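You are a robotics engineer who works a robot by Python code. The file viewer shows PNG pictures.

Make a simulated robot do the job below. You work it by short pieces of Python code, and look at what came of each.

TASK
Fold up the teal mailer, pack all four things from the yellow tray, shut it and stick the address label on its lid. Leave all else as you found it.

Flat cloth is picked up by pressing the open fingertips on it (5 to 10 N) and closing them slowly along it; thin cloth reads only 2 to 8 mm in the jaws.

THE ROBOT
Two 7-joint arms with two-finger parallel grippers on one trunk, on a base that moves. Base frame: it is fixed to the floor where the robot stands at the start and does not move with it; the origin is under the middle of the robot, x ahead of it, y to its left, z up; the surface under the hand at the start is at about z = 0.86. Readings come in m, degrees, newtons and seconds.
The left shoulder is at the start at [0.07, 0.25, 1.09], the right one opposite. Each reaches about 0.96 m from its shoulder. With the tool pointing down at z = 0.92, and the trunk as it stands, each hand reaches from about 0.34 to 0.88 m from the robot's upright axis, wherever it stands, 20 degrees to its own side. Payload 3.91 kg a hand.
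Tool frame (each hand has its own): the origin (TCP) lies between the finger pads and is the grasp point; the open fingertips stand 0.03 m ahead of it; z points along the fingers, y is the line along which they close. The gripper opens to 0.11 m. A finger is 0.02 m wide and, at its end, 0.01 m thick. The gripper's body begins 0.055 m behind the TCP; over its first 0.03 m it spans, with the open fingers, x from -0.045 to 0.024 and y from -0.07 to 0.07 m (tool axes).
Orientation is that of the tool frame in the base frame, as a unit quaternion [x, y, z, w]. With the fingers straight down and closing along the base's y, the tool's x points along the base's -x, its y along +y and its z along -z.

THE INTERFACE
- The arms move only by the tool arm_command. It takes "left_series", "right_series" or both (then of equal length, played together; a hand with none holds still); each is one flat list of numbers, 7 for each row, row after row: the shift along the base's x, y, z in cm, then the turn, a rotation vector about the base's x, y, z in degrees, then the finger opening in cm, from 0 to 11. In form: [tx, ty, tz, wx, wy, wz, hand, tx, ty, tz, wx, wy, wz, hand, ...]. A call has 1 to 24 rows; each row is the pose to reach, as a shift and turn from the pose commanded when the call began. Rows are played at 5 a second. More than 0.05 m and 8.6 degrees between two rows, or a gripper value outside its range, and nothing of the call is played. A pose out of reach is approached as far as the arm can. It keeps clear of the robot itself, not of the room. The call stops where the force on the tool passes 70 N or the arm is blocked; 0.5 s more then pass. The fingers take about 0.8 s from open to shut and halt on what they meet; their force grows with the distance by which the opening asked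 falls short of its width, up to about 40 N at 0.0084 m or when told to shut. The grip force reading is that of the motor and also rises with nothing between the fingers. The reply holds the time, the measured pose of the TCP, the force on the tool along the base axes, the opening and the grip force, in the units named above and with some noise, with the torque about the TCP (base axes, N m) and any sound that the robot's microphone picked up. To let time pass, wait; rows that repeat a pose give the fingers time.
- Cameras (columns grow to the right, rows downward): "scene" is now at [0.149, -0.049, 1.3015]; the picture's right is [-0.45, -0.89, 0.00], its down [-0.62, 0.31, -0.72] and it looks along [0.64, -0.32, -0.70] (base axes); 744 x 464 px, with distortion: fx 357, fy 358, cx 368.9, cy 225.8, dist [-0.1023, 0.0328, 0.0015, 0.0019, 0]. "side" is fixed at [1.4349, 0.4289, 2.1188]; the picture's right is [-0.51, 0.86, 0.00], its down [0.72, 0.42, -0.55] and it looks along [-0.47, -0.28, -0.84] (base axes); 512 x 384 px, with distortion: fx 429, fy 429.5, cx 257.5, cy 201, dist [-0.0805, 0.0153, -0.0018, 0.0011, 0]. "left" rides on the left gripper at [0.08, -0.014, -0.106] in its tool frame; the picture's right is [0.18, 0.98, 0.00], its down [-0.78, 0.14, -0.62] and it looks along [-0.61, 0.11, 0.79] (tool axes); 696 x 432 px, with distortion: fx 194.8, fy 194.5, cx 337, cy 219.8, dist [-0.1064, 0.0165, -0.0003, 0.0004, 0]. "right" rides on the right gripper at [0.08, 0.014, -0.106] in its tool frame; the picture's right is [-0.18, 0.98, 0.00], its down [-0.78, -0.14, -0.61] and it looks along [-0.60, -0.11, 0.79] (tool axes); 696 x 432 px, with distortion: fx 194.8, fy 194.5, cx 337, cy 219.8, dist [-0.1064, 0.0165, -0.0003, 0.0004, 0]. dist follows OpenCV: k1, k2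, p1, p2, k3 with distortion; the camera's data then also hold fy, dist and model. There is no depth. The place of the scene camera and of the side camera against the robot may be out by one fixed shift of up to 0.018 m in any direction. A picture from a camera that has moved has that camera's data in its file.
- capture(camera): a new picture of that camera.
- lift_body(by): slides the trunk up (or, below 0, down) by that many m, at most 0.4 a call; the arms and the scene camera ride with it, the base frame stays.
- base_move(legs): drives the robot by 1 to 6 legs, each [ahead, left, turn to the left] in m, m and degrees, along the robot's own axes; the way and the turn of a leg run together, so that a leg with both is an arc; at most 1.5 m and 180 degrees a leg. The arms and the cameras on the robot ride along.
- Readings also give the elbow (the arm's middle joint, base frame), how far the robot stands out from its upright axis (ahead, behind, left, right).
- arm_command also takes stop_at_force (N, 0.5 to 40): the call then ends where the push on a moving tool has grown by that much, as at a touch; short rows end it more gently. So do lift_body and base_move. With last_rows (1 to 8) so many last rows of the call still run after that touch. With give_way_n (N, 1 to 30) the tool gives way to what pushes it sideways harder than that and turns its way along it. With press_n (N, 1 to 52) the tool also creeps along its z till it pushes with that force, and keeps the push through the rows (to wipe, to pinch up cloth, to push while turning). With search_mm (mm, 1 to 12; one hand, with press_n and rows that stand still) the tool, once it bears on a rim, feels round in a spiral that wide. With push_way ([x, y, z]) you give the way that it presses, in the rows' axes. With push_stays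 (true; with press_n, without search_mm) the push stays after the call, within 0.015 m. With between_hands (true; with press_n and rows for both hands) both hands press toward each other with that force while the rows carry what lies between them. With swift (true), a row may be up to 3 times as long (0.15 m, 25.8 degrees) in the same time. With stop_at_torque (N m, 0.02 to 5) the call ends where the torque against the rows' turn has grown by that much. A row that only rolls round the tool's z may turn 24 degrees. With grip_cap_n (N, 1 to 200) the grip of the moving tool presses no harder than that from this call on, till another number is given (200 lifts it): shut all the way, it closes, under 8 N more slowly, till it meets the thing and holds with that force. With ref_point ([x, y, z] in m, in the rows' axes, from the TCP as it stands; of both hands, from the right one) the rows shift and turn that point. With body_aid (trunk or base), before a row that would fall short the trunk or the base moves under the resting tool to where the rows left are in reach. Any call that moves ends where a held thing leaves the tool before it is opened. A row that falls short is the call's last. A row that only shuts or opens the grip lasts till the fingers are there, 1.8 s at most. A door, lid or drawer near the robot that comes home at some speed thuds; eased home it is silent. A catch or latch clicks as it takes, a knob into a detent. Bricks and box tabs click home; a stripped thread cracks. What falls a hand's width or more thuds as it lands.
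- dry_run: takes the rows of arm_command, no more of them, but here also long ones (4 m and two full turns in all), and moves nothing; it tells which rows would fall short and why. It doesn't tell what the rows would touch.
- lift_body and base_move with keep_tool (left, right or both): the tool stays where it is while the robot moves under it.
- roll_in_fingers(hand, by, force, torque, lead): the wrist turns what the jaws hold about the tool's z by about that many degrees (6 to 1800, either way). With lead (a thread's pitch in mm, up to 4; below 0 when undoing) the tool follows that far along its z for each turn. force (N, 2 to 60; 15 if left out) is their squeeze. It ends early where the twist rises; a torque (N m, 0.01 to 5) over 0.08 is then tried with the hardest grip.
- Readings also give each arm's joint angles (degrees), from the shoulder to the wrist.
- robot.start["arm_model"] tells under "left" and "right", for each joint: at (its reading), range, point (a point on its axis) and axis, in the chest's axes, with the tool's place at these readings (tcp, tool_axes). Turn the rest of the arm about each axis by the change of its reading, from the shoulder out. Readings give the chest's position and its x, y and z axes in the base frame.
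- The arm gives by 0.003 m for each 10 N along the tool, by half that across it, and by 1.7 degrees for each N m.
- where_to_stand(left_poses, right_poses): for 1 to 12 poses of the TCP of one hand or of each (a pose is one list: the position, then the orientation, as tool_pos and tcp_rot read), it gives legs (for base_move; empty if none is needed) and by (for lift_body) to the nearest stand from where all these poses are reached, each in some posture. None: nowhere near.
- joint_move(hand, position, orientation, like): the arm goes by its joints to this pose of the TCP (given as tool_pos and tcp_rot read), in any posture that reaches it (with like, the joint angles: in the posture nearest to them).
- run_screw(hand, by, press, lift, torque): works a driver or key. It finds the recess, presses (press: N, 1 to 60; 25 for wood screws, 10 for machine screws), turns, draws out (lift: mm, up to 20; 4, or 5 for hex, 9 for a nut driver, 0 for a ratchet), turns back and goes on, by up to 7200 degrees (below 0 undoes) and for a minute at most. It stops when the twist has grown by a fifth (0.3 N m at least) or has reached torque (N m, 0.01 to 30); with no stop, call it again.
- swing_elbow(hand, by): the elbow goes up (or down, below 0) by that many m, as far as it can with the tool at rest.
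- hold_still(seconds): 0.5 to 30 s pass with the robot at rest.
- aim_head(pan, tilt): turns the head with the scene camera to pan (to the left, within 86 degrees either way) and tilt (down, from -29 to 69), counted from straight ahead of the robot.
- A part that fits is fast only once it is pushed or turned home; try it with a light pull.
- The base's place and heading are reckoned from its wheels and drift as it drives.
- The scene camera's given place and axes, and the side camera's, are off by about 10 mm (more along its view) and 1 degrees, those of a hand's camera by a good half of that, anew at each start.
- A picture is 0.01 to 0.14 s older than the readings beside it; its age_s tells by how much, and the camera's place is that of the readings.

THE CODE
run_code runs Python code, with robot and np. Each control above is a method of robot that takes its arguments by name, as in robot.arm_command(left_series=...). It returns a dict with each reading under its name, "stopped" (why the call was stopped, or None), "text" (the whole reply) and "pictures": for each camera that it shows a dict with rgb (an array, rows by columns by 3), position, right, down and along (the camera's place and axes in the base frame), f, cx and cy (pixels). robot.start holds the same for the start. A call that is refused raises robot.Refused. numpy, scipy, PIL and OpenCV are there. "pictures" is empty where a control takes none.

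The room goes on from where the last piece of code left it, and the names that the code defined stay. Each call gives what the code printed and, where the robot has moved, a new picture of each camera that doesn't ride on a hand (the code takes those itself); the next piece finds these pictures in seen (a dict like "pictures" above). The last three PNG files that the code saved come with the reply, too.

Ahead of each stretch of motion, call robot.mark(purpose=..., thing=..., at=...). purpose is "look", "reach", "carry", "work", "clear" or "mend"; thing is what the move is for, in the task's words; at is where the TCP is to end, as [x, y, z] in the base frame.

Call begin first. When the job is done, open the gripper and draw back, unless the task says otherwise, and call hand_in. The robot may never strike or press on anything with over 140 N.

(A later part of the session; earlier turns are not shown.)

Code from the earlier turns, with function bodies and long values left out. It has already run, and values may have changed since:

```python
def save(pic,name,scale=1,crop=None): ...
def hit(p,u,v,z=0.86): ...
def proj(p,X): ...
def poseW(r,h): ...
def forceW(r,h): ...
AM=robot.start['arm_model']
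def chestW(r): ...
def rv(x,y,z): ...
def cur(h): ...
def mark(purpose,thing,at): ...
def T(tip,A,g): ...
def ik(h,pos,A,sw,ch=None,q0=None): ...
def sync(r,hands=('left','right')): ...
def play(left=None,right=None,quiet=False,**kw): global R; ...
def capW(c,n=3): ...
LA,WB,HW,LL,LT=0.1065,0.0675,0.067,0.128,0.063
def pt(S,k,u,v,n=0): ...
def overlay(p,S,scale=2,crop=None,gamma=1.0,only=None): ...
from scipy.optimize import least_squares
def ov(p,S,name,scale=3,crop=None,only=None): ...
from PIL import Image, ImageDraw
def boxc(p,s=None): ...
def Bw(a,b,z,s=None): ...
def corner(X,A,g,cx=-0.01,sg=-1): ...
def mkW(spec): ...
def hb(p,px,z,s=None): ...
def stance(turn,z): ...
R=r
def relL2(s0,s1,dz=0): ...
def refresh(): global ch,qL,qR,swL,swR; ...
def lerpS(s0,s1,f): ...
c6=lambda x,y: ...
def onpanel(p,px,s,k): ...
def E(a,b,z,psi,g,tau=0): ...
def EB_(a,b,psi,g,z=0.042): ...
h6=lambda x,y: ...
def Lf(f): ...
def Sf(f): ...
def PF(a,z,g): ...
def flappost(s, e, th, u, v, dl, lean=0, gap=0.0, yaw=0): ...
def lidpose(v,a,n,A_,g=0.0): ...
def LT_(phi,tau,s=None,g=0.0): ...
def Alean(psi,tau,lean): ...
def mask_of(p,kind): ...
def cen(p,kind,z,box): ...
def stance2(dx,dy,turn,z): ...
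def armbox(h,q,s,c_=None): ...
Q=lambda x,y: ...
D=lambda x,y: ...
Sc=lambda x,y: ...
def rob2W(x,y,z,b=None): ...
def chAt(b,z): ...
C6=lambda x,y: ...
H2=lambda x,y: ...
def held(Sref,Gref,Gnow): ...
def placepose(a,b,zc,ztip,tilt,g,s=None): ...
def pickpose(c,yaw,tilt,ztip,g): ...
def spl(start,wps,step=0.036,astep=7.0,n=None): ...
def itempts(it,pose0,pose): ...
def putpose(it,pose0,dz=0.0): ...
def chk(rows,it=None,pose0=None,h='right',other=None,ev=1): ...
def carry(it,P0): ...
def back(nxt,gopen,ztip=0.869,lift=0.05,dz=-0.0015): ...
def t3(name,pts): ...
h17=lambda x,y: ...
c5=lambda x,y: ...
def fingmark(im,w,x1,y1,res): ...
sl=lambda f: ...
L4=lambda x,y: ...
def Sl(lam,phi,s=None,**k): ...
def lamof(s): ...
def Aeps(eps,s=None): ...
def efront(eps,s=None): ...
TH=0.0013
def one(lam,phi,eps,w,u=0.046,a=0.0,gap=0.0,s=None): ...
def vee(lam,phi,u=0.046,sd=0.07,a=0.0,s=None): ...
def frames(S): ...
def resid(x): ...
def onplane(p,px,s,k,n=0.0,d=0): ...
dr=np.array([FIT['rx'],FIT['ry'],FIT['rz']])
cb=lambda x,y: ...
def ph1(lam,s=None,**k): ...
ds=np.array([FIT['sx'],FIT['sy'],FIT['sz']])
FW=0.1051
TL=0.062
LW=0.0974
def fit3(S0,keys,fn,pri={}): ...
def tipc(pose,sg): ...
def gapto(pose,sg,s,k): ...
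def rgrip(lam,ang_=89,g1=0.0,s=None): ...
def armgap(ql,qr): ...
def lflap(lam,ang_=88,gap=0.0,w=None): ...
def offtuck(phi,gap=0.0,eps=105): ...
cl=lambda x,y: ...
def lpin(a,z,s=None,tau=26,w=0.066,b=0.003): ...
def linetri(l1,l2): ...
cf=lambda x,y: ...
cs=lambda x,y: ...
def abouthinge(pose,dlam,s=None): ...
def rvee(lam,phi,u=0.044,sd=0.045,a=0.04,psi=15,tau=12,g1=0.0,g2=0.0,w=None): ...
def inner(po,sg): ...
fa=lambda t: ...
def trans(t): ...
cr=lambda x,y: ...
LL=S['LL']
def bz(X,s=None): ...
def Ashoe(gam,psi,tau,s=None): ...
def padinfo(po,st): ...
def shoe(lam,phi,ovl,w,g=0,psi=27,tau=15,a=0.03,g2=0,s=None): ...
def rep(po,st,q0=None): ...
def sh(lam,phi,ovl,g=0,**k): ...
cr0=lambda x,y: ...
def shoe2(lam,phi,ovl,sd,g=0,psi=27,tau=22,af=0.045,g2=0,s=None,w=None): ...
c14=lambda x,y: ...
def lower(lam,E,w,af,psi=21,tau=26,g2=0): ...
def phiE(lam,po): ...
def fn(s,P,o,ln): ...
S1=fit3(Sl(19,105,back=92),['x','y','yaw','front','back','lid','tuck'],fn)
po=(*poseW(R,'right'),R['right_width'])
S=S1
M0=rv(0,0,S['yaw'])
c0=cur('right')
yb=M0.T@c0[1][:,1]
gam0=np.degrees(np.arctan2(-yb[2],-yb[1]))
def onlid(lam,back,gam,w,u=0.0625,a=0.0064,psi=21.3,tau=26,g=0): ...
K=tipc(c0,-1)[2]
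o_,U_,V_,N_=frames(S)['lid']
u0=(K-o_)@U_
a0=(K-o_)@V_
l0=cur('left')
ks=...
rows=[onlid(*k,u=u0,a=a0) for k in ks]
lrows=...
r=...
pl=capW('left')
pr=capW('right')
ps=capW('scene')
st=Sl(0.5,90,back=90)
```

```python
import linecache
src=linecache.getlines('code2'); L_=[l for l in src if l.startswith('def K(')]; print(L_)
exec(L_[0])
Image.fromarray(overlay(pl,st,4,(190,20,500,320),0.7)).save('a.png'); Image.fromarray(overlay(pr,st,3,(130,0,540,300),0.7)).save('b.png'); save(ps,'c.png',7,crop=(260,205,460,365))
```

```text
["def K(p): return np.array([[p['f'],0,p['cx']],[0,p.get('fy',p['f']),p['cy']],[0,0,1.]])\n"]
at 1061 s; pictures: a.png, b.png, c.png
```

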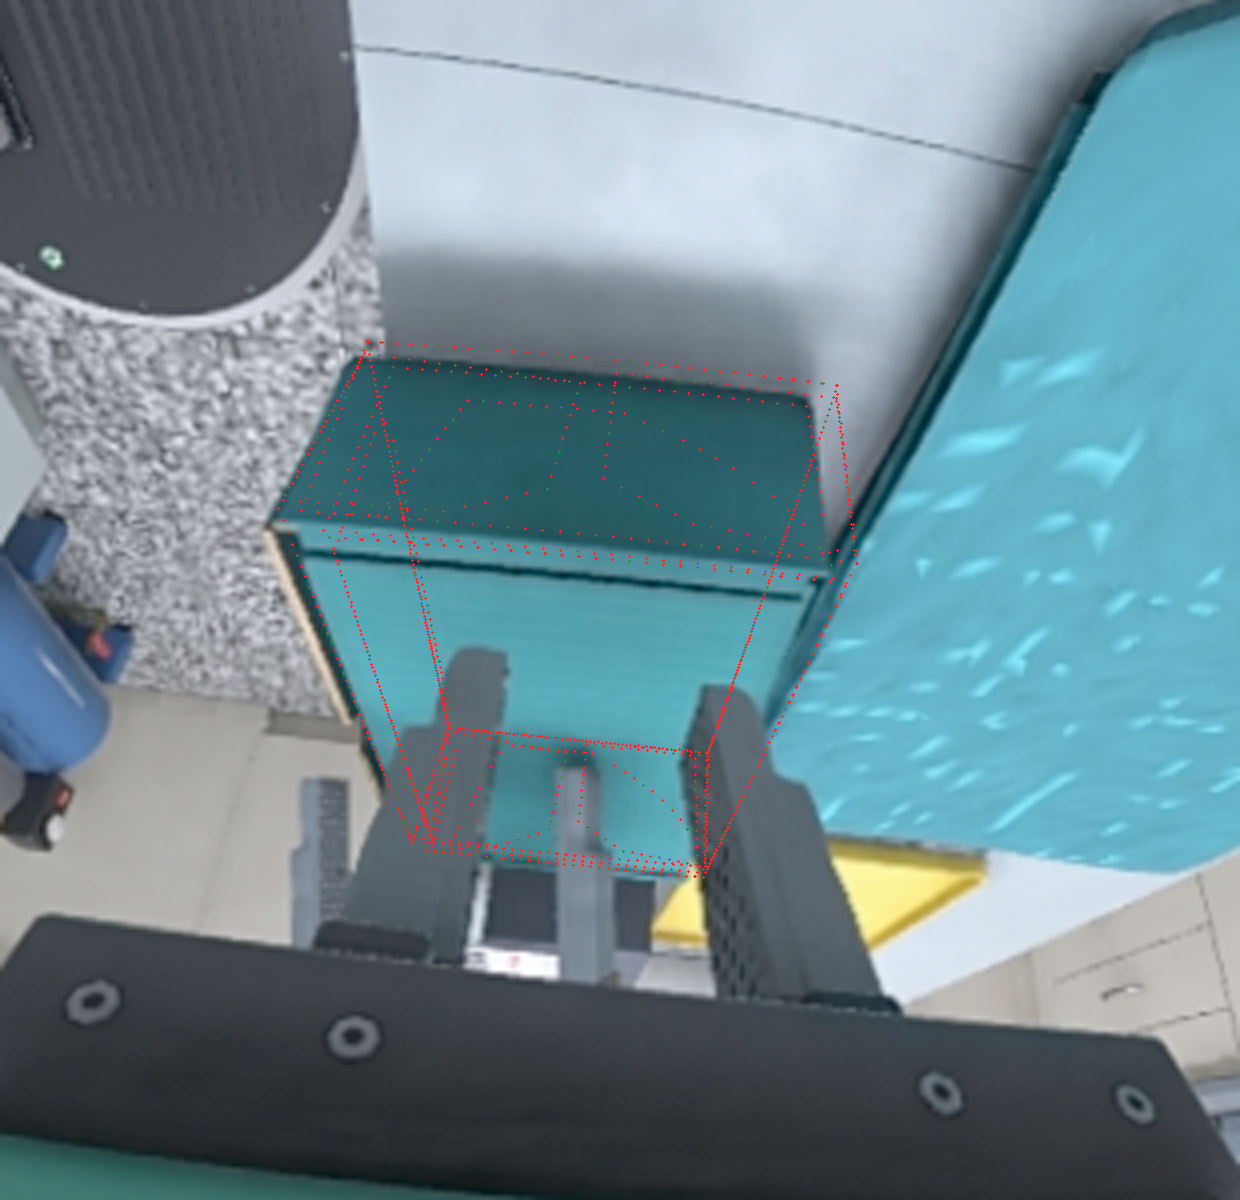

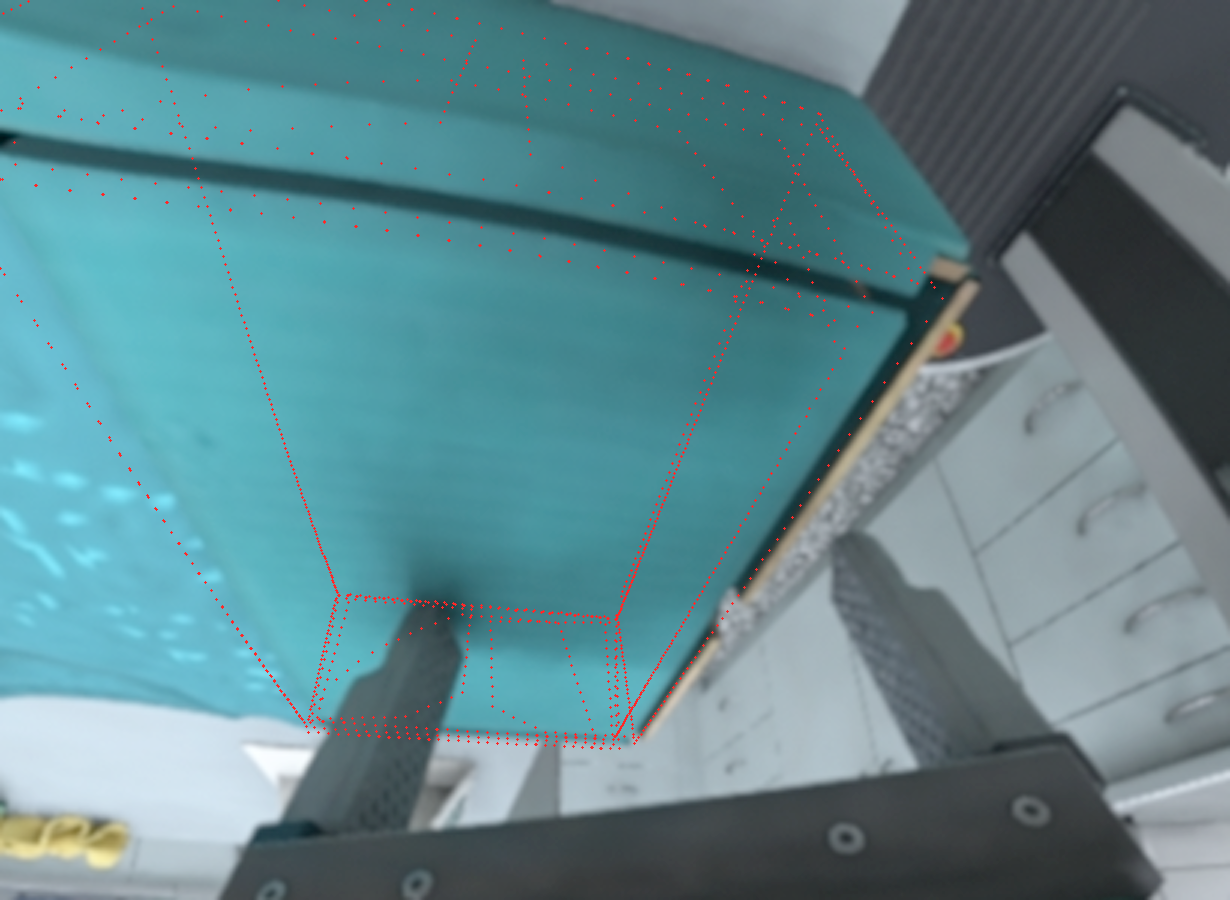

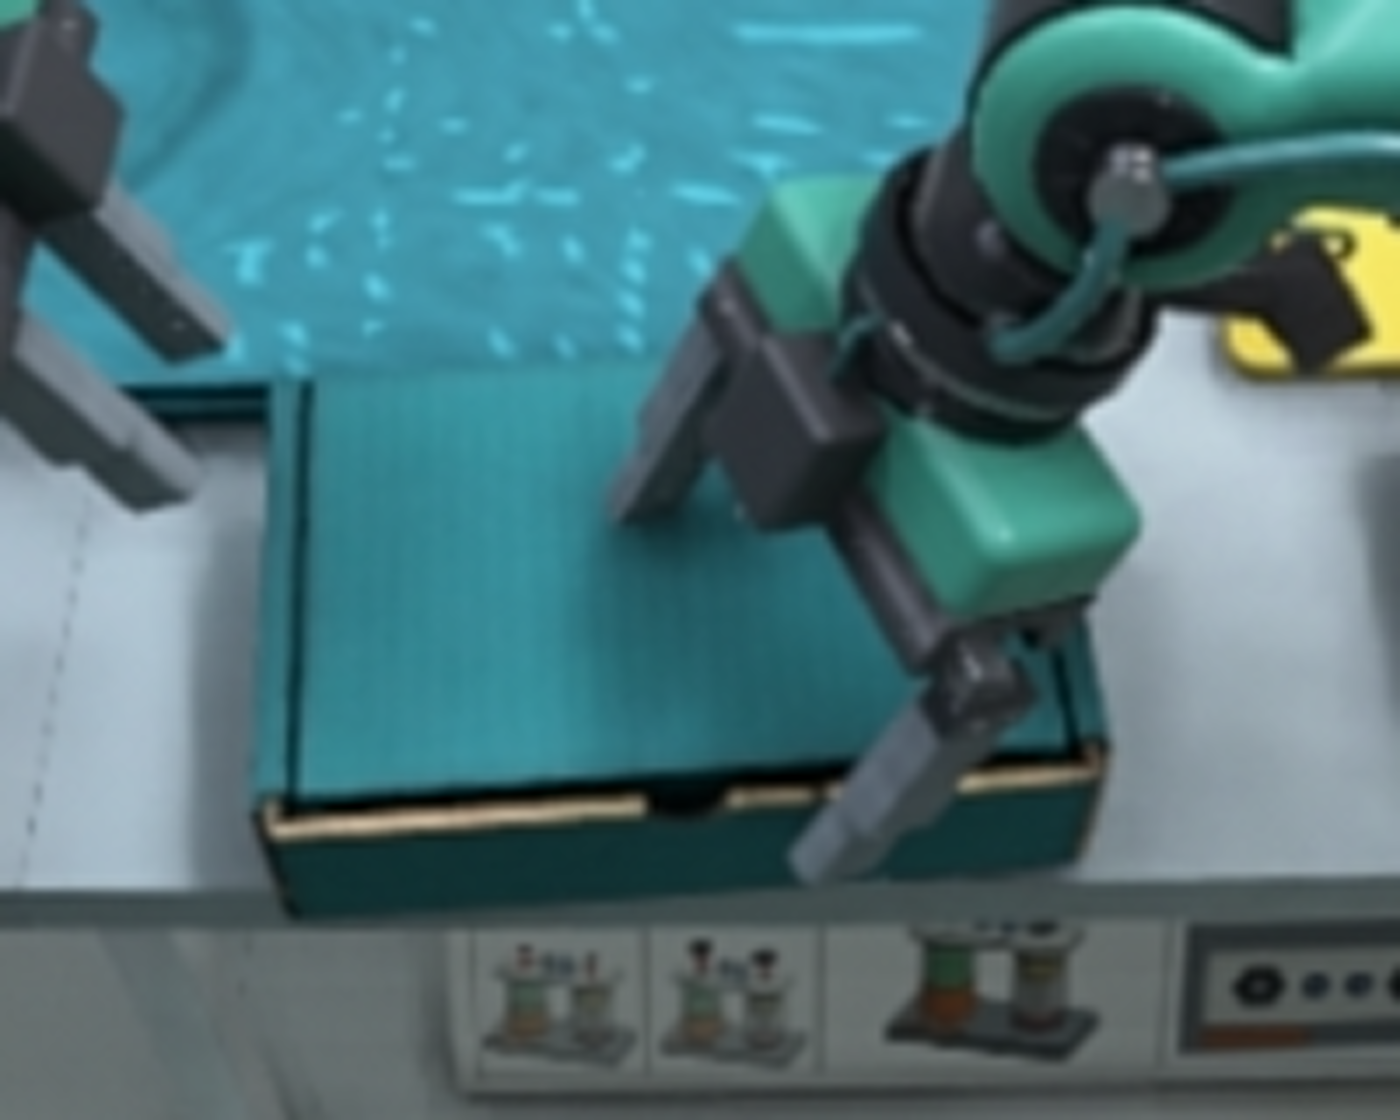

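```python
c=cur('right'); mark('work','lid of the teal mailer',c[0]-[0,0,0.003])
r=play(right=[c]*5,press_n=10,push_way=[0,0,-1])
po=(*poseW(R,'right'),R['right_width']); print(np.array([boxc(c_) for c_ in tipc(po,-1)]).round(4))
pl=capW('left'); pr=capW('right'); ps=capW('scene')
Image.fromarray(overlay(pl,None,4,(190,20,500,320),0.7)).save('a.png'); Image.fromarray(overlay(pr,None,3,(100,0,510,300),0.7)).save('b.png'); save(ps,'c.png',6,crop=(0,180,200,330))
```

```text
t 1061.8 stopped: None
  right tcp [ 1.245  -0.4765  0.9572] tip [ 1.2328 -0.4804  0.9301] z [-0.41 -0.13 -0.9 ] F [ 0.5 -2.8  6.9] T [ 0.38  0.19 -0.01] w 0.1007 gf 0.0 
     elbow [ 1.66 -0.53  1.25] [78.1, 28.3, -106.4, 105.4, -92.1, 50.2, 136.9]
  >> right joints allow a turn about the tool's z of: [30.0, -300.0]
[[-0.0095 -0.0035  0.0761]
 [-0.0128  0.0048  0.0766]
 [ 0.0063  0.0033  0.068 ]
 [ 0.003   0.0117  0.0686]]
at 1062 s; pictures: scene, side, a.png, b.png, c.png
```

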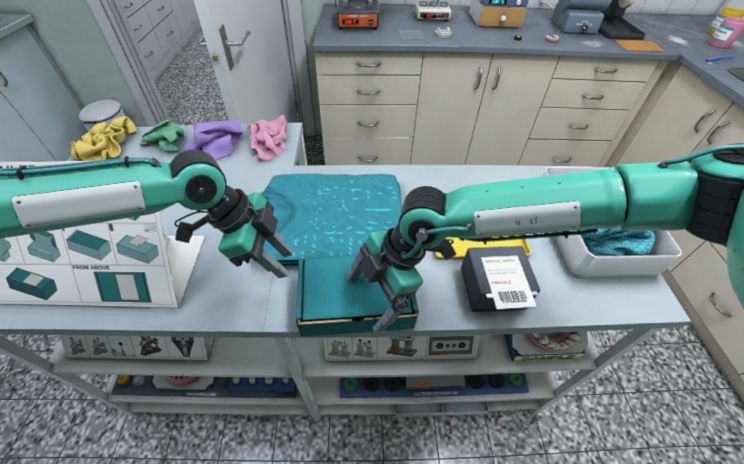

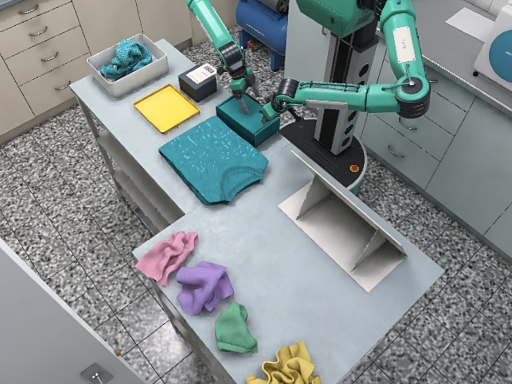

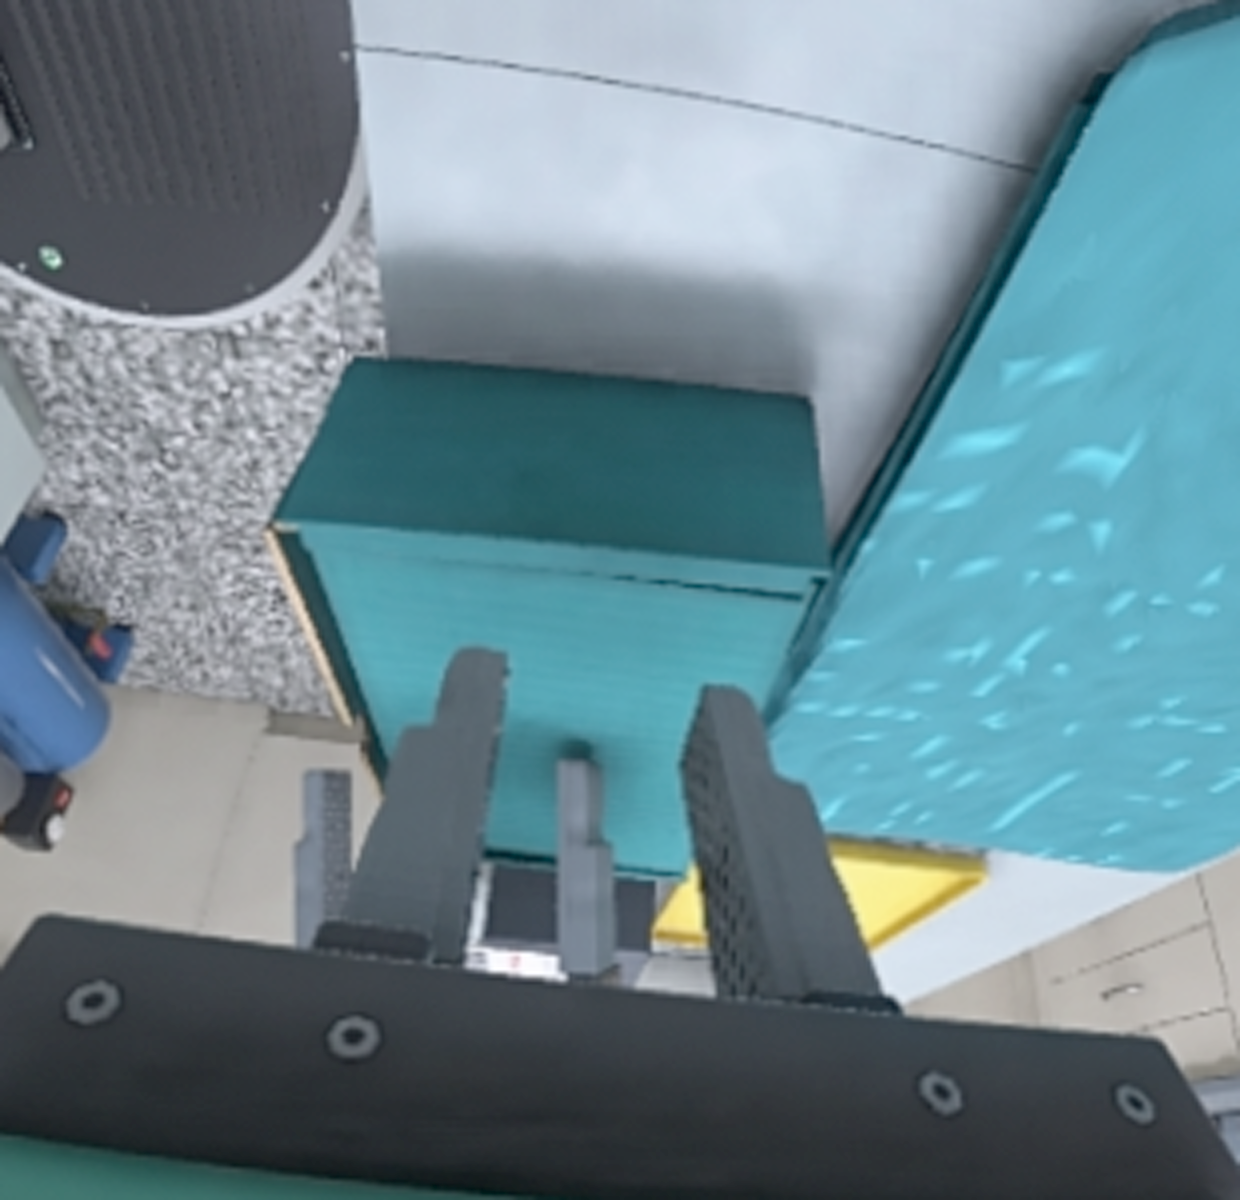

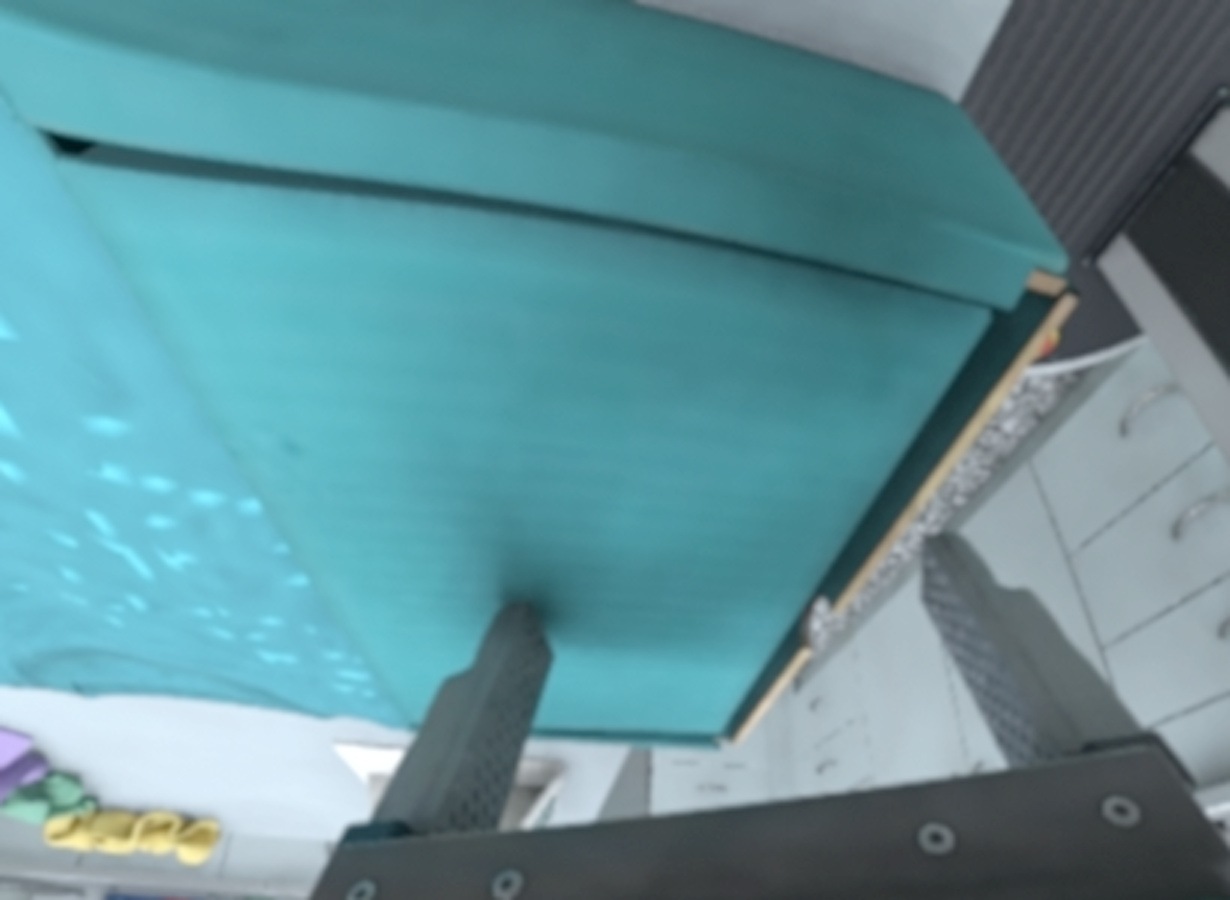

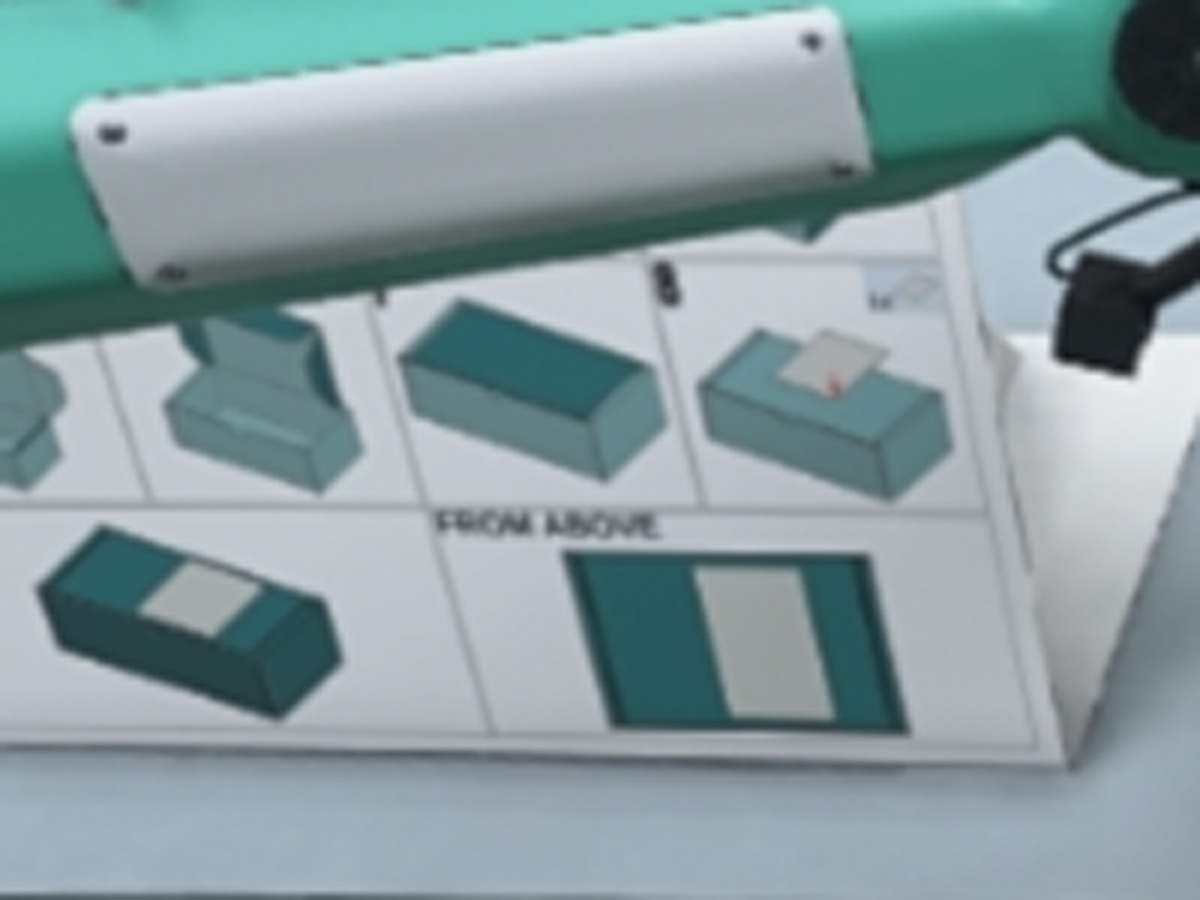

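```python
ps=capW('scene',5); pd=capW('side',5)
Image.fromarray(overlay(ps,None,12,(450,235,560,325),0.9)).save('a.png'); Image.fromarray(overlay(pd,None,16,(165,50,235,110),0.9)).save('b.png')
Image.fromarray(overlay(pl,None,14,(290,220,370,280),1.0)).save('c.png')
print(ps['position'],pd['position'])
```

```text
[ 1.2428 -0.7926  1.5153] [0.2966 0.3384 2.1188]
at 1062 s; pictures: a.png, b.png, c.png
```

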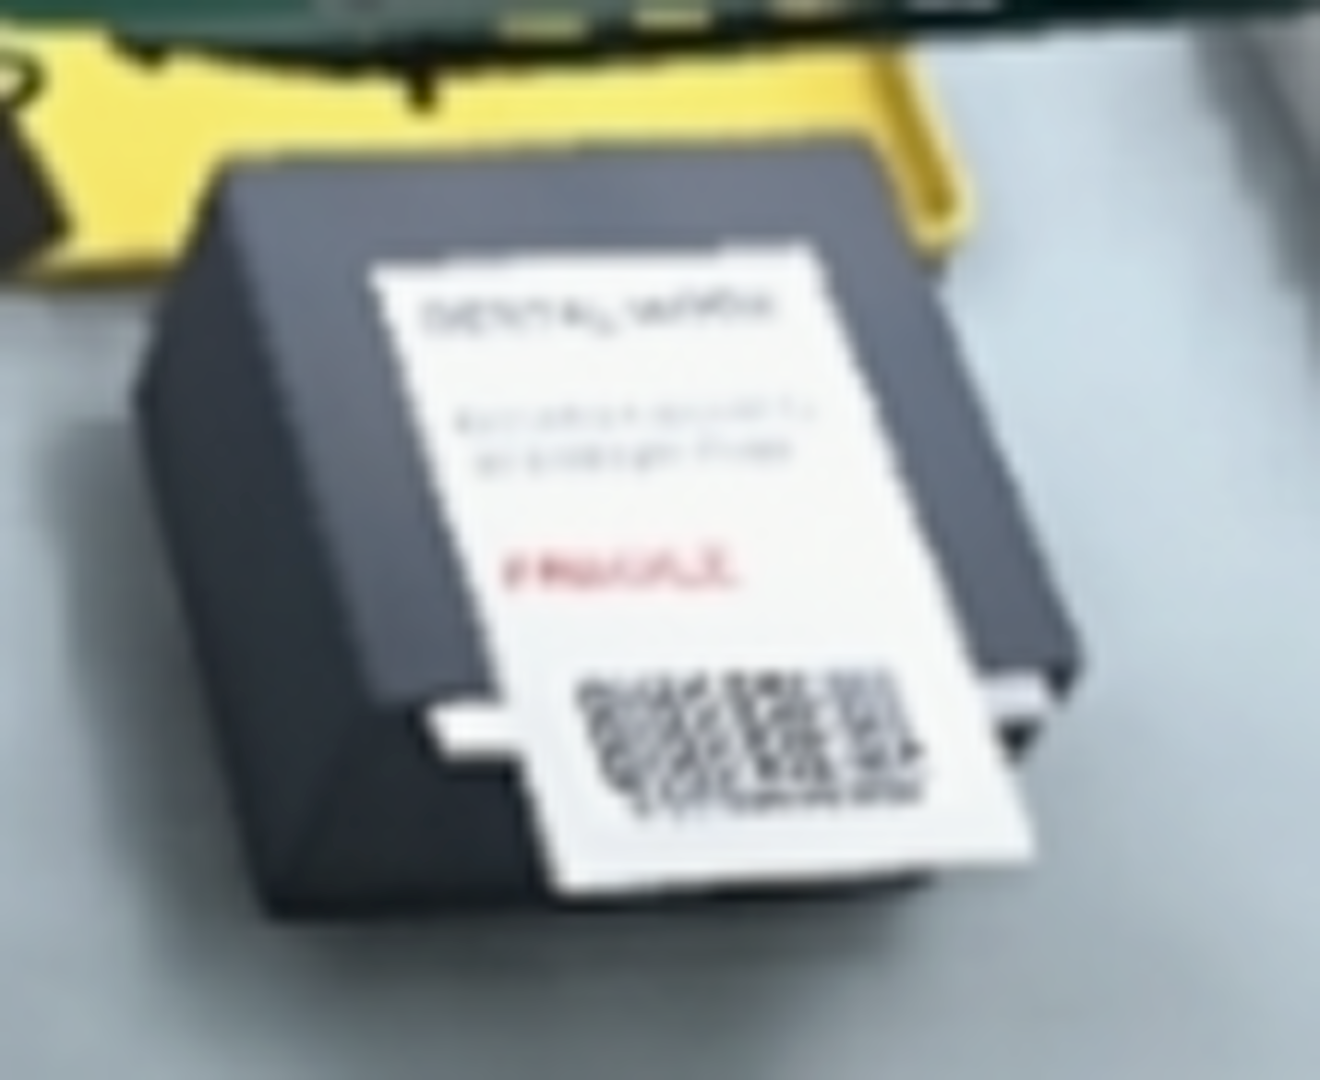

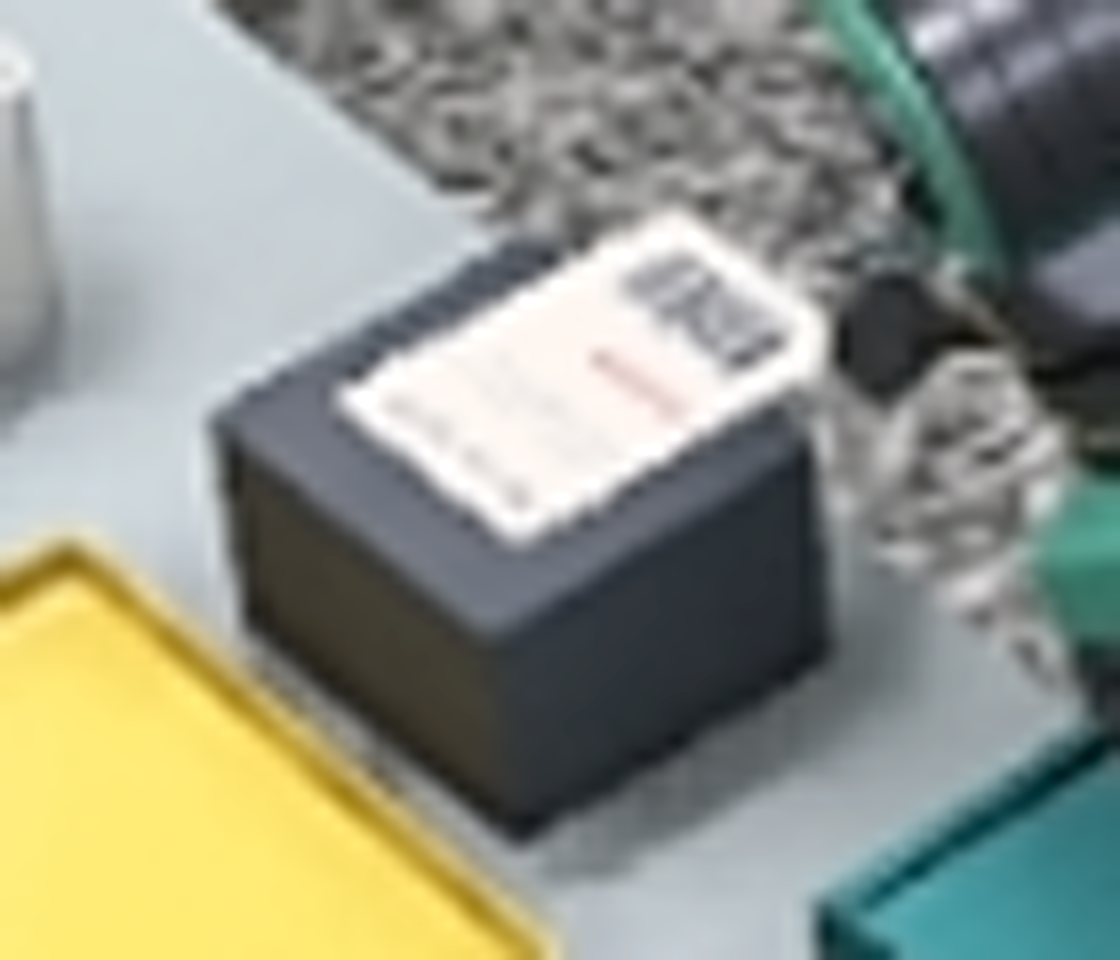

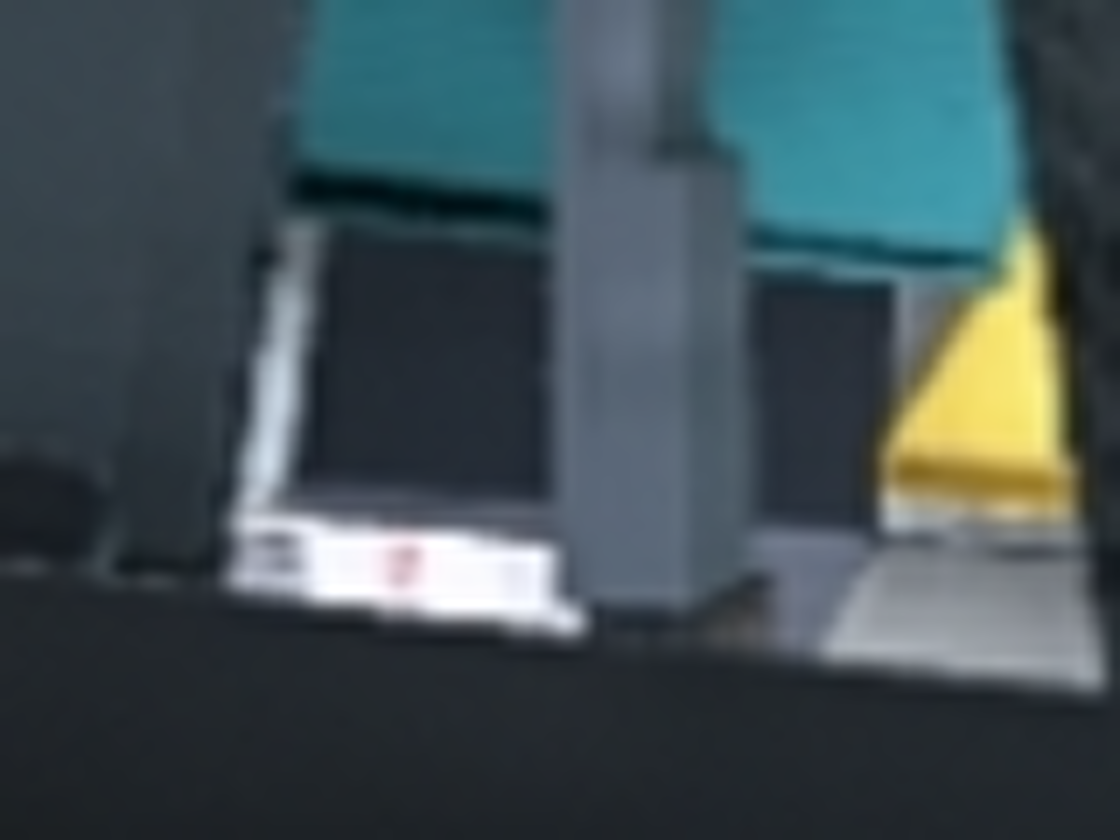

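```python
c12=lambda x,y:(450+(x+.5)/12-.5,235+(y+.5)/12-.5); c16=lambda x,y:(165+(x+.5)/16-.5,50+(y+.5)/16-.5)
def Dp(D,u,v,z):
    y=np.radians(D['yaw']); return np.array([D['x']+u*np.cos(y)-v*np.sin(y),D['y']+u*np.sin(y)+v*np.cos(y),z])
keysD=['x','y','yaw','hw','hd','z','lw','lf','lb','lx','sx','sy','lzf']
D0=dict(x=1.505,y=-0.41,yaw=0,hw=0.06,hd=0.055,z=0.93,lw=0.039,lf=-0.08,lb=0.03,lx=0,sx=0,sy=0,lzf=0)
def fD(x):
    D=dict(zip(keysD,x)); out=[]; w,d,z=D['hw'],D['hd'],D['z']; sd_=np.array([D['sx'],D['sy'],0])
    def o(p,X,px,off,wt=1): out.extend((proj(p,X+off)[0]-np.array(px))*wt)
    for (u,v,zz),q in (((-w,d,z),(222,158)),((w,d,z),(868,135)),((-w,-d,z),(372,705)),((w,-d,z),(1083,672)),((-w,-d,.86),(272,918)),((-w,d,.86),(135,392)),((D['lx']-D['lw'],D['lb'],z+.001),(368,266)),((D['lx']+D['lw'],D['lb'],z+.001),(812,244)),((D['lx']-D['lw'],D['lf'],z+.001+D['lzf']),(562,893)),((D['lx']+D['lw'],D['lf'],z+.001+D['lzf']),(1036,858))): o(ps,Dp(D,u,v,zz),c12(*q),ds)
    for (u,v,zz),q in (((w,d,z),(212,420)),((-w,d,z),(495,640)),((-w,-d,z),(812,425)),((w,d,.86),(248,622)),((-w,d,.86),(520,843)),((-w,-d,.86),(830,655)),((D['lx']+D['lw'],D['lb'],z+.001),(338,400)),((D['lx']-D['lw'],D['lb'],z+.001),(515,543)),((D['lx']+D['lw'],D['lf'],z+.001+D['lzf']),(675,208)),((D['lx']-D['lw'],D['lf'],z+.001+D['lzf']),(850,340))): o(pd,Dp(D,u,v,zz),c16(*q),sd_,.8)
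    return np.array(out)
r_=least_squares(fD,[D0[k] for k in keysD],x_scale=[1 if k=='yaw' else .003 for k in keysD]); D=dict(zip(keysD,map(float,r_.x))); print({k:round(v,4) for k,v in D.items()}); print(r_.fun.round(1))
for q in ((425,708),(447,752),(1035,675),(1052,712)): print(hit(ps,*c12(*q),D['z'])-ds)
print(Dp(D,D['lx'],D['lf'],D['z']),Dp(D,0,-D['hd'],D['z']))
```

```text
{'x': 1.5114, 'y': -0.4121, 'yaw': 1.9855, 'hw': 0.0582, 'hd': 0.0533, 'z': 0.9312, 'lw': 0.0384, 'lf': -0.0861, 'lb': 0.0292, 'lx': 0.0006, 'sx': 0.0028, 'sy': 0.0139, 'lzf': -0.0009}
[-0.1  0.1  0.  -0.2  0.3  0.2 -0.1 -0.4 -0.2  0.1  0.   0.   0.4  0.
 -0.3  0.2 -0.3 -0.2  0.1  0.2 -0.1 -0.3 -0.3 -0.3  0.1  0.7  0.1  0.
  0.1  0.   0.2 -0.3 -0.4  0.1 -0.1  0.2 -0.1 -0.2  0.4  0.1]
[ 1.4631 -0.4675  0.9309]
[ 1.4648 -0.4753  0.9309]
[ 1.5634 -0.4643  0.9309]
[ 1.5641 -0.471   0.9309]
[ 1.515  -0.4981  0.9312] [ 1.5132 -0.4654  0.9312]
at 1062 s; pictures: none, as the robot has not moved
```

```python
print(AM['right']['range'])
print(chestW(R))
```

```text
[[-66.0, 170.0], [-23.0, 147.0], [-147.0, 147.0], [2.0, 144.0], [-164.0, 164.0], [-115.0, 115.0], [-172.0, 172.0]]
(array([ 1.2323, -0.9436,  1.3294]), array([[ 0.0176, -0.9999, -0.0005],
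       [ 0.9999,  0.0176,  0.0031],
       [-0.0031, -0.0005,  1.    ]]))
at 1062 s; pictures: none, as the robot has not moved
```

```python
cr3=lambda x,y:(100+(x+.5)/3-.5,(y+.5)/3-.5)
Image.fromarray(overlay(ps,None,7,(260,225,460,365),0.8)).save('a.png')
def fn(s,P,o,ln):
    o(pr,P('base',LA+.001,-WB-.001),cr3(955,103),.5,dr); o(pr,P('front',HW,FW),cr3(1073,296),1,dr); o(pr,P('front',HW,-FW),cr3(728,740),1,dr)
    for q in ((75,190),(360,655)): ln(pr,P('lid',0,-.1,-TH),P('lid',0,.1,-TH),cr3(*q),1,dr)
    for q in ((985,320),(730,722)): ln(pr,P('lid',LL,-.1,-TH),P('lid',LL,.1,-TH),cr3(*q),1,dr)
    o(pl,P('base',-LA-.001,-WB-.001),cf(354,358),.7); o(pl,P('base',-LA-.001,WB+.001),cf(810,398),.7)
    o(pl,P('front',HW,-FW),cf(268,529)); o(pl,P('back',HW,-FW),cf(826,580))
S1=fit3(Sl(-1,88,back=90),['x','y','yaw','front','back','lid'],fn,{'lid':2})
print(bz([pt(S1,'front',HW,0,TH),pt(S1,'lid',0,0),pt(S1,'lid',LL,0)],S1))
ov(pl,S1,'b.png',scale=4,crop=(190,20,500,320))
```

```text
{'x': 1.2175, 'y': -0.4395, 'yaw': 3.5713, 'front': 87.3689, 'back': 92.1823, 'lid': 91.8053} lam -4.0
[ 0.8  0.1  1.1 -1.2  1.2  2.6  0.7 -0.5 -0.6  1.4 -0.7 -1.3  2.  -0.7
  2.5 -2.3 -0.9 -2.4  0.4]
[[-0.0693  0.067 ]
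 [ 0.0649  0.067 ]
 [-0.0649  0.0579]]
at 1062 s; pictures: a.png, b.png
```

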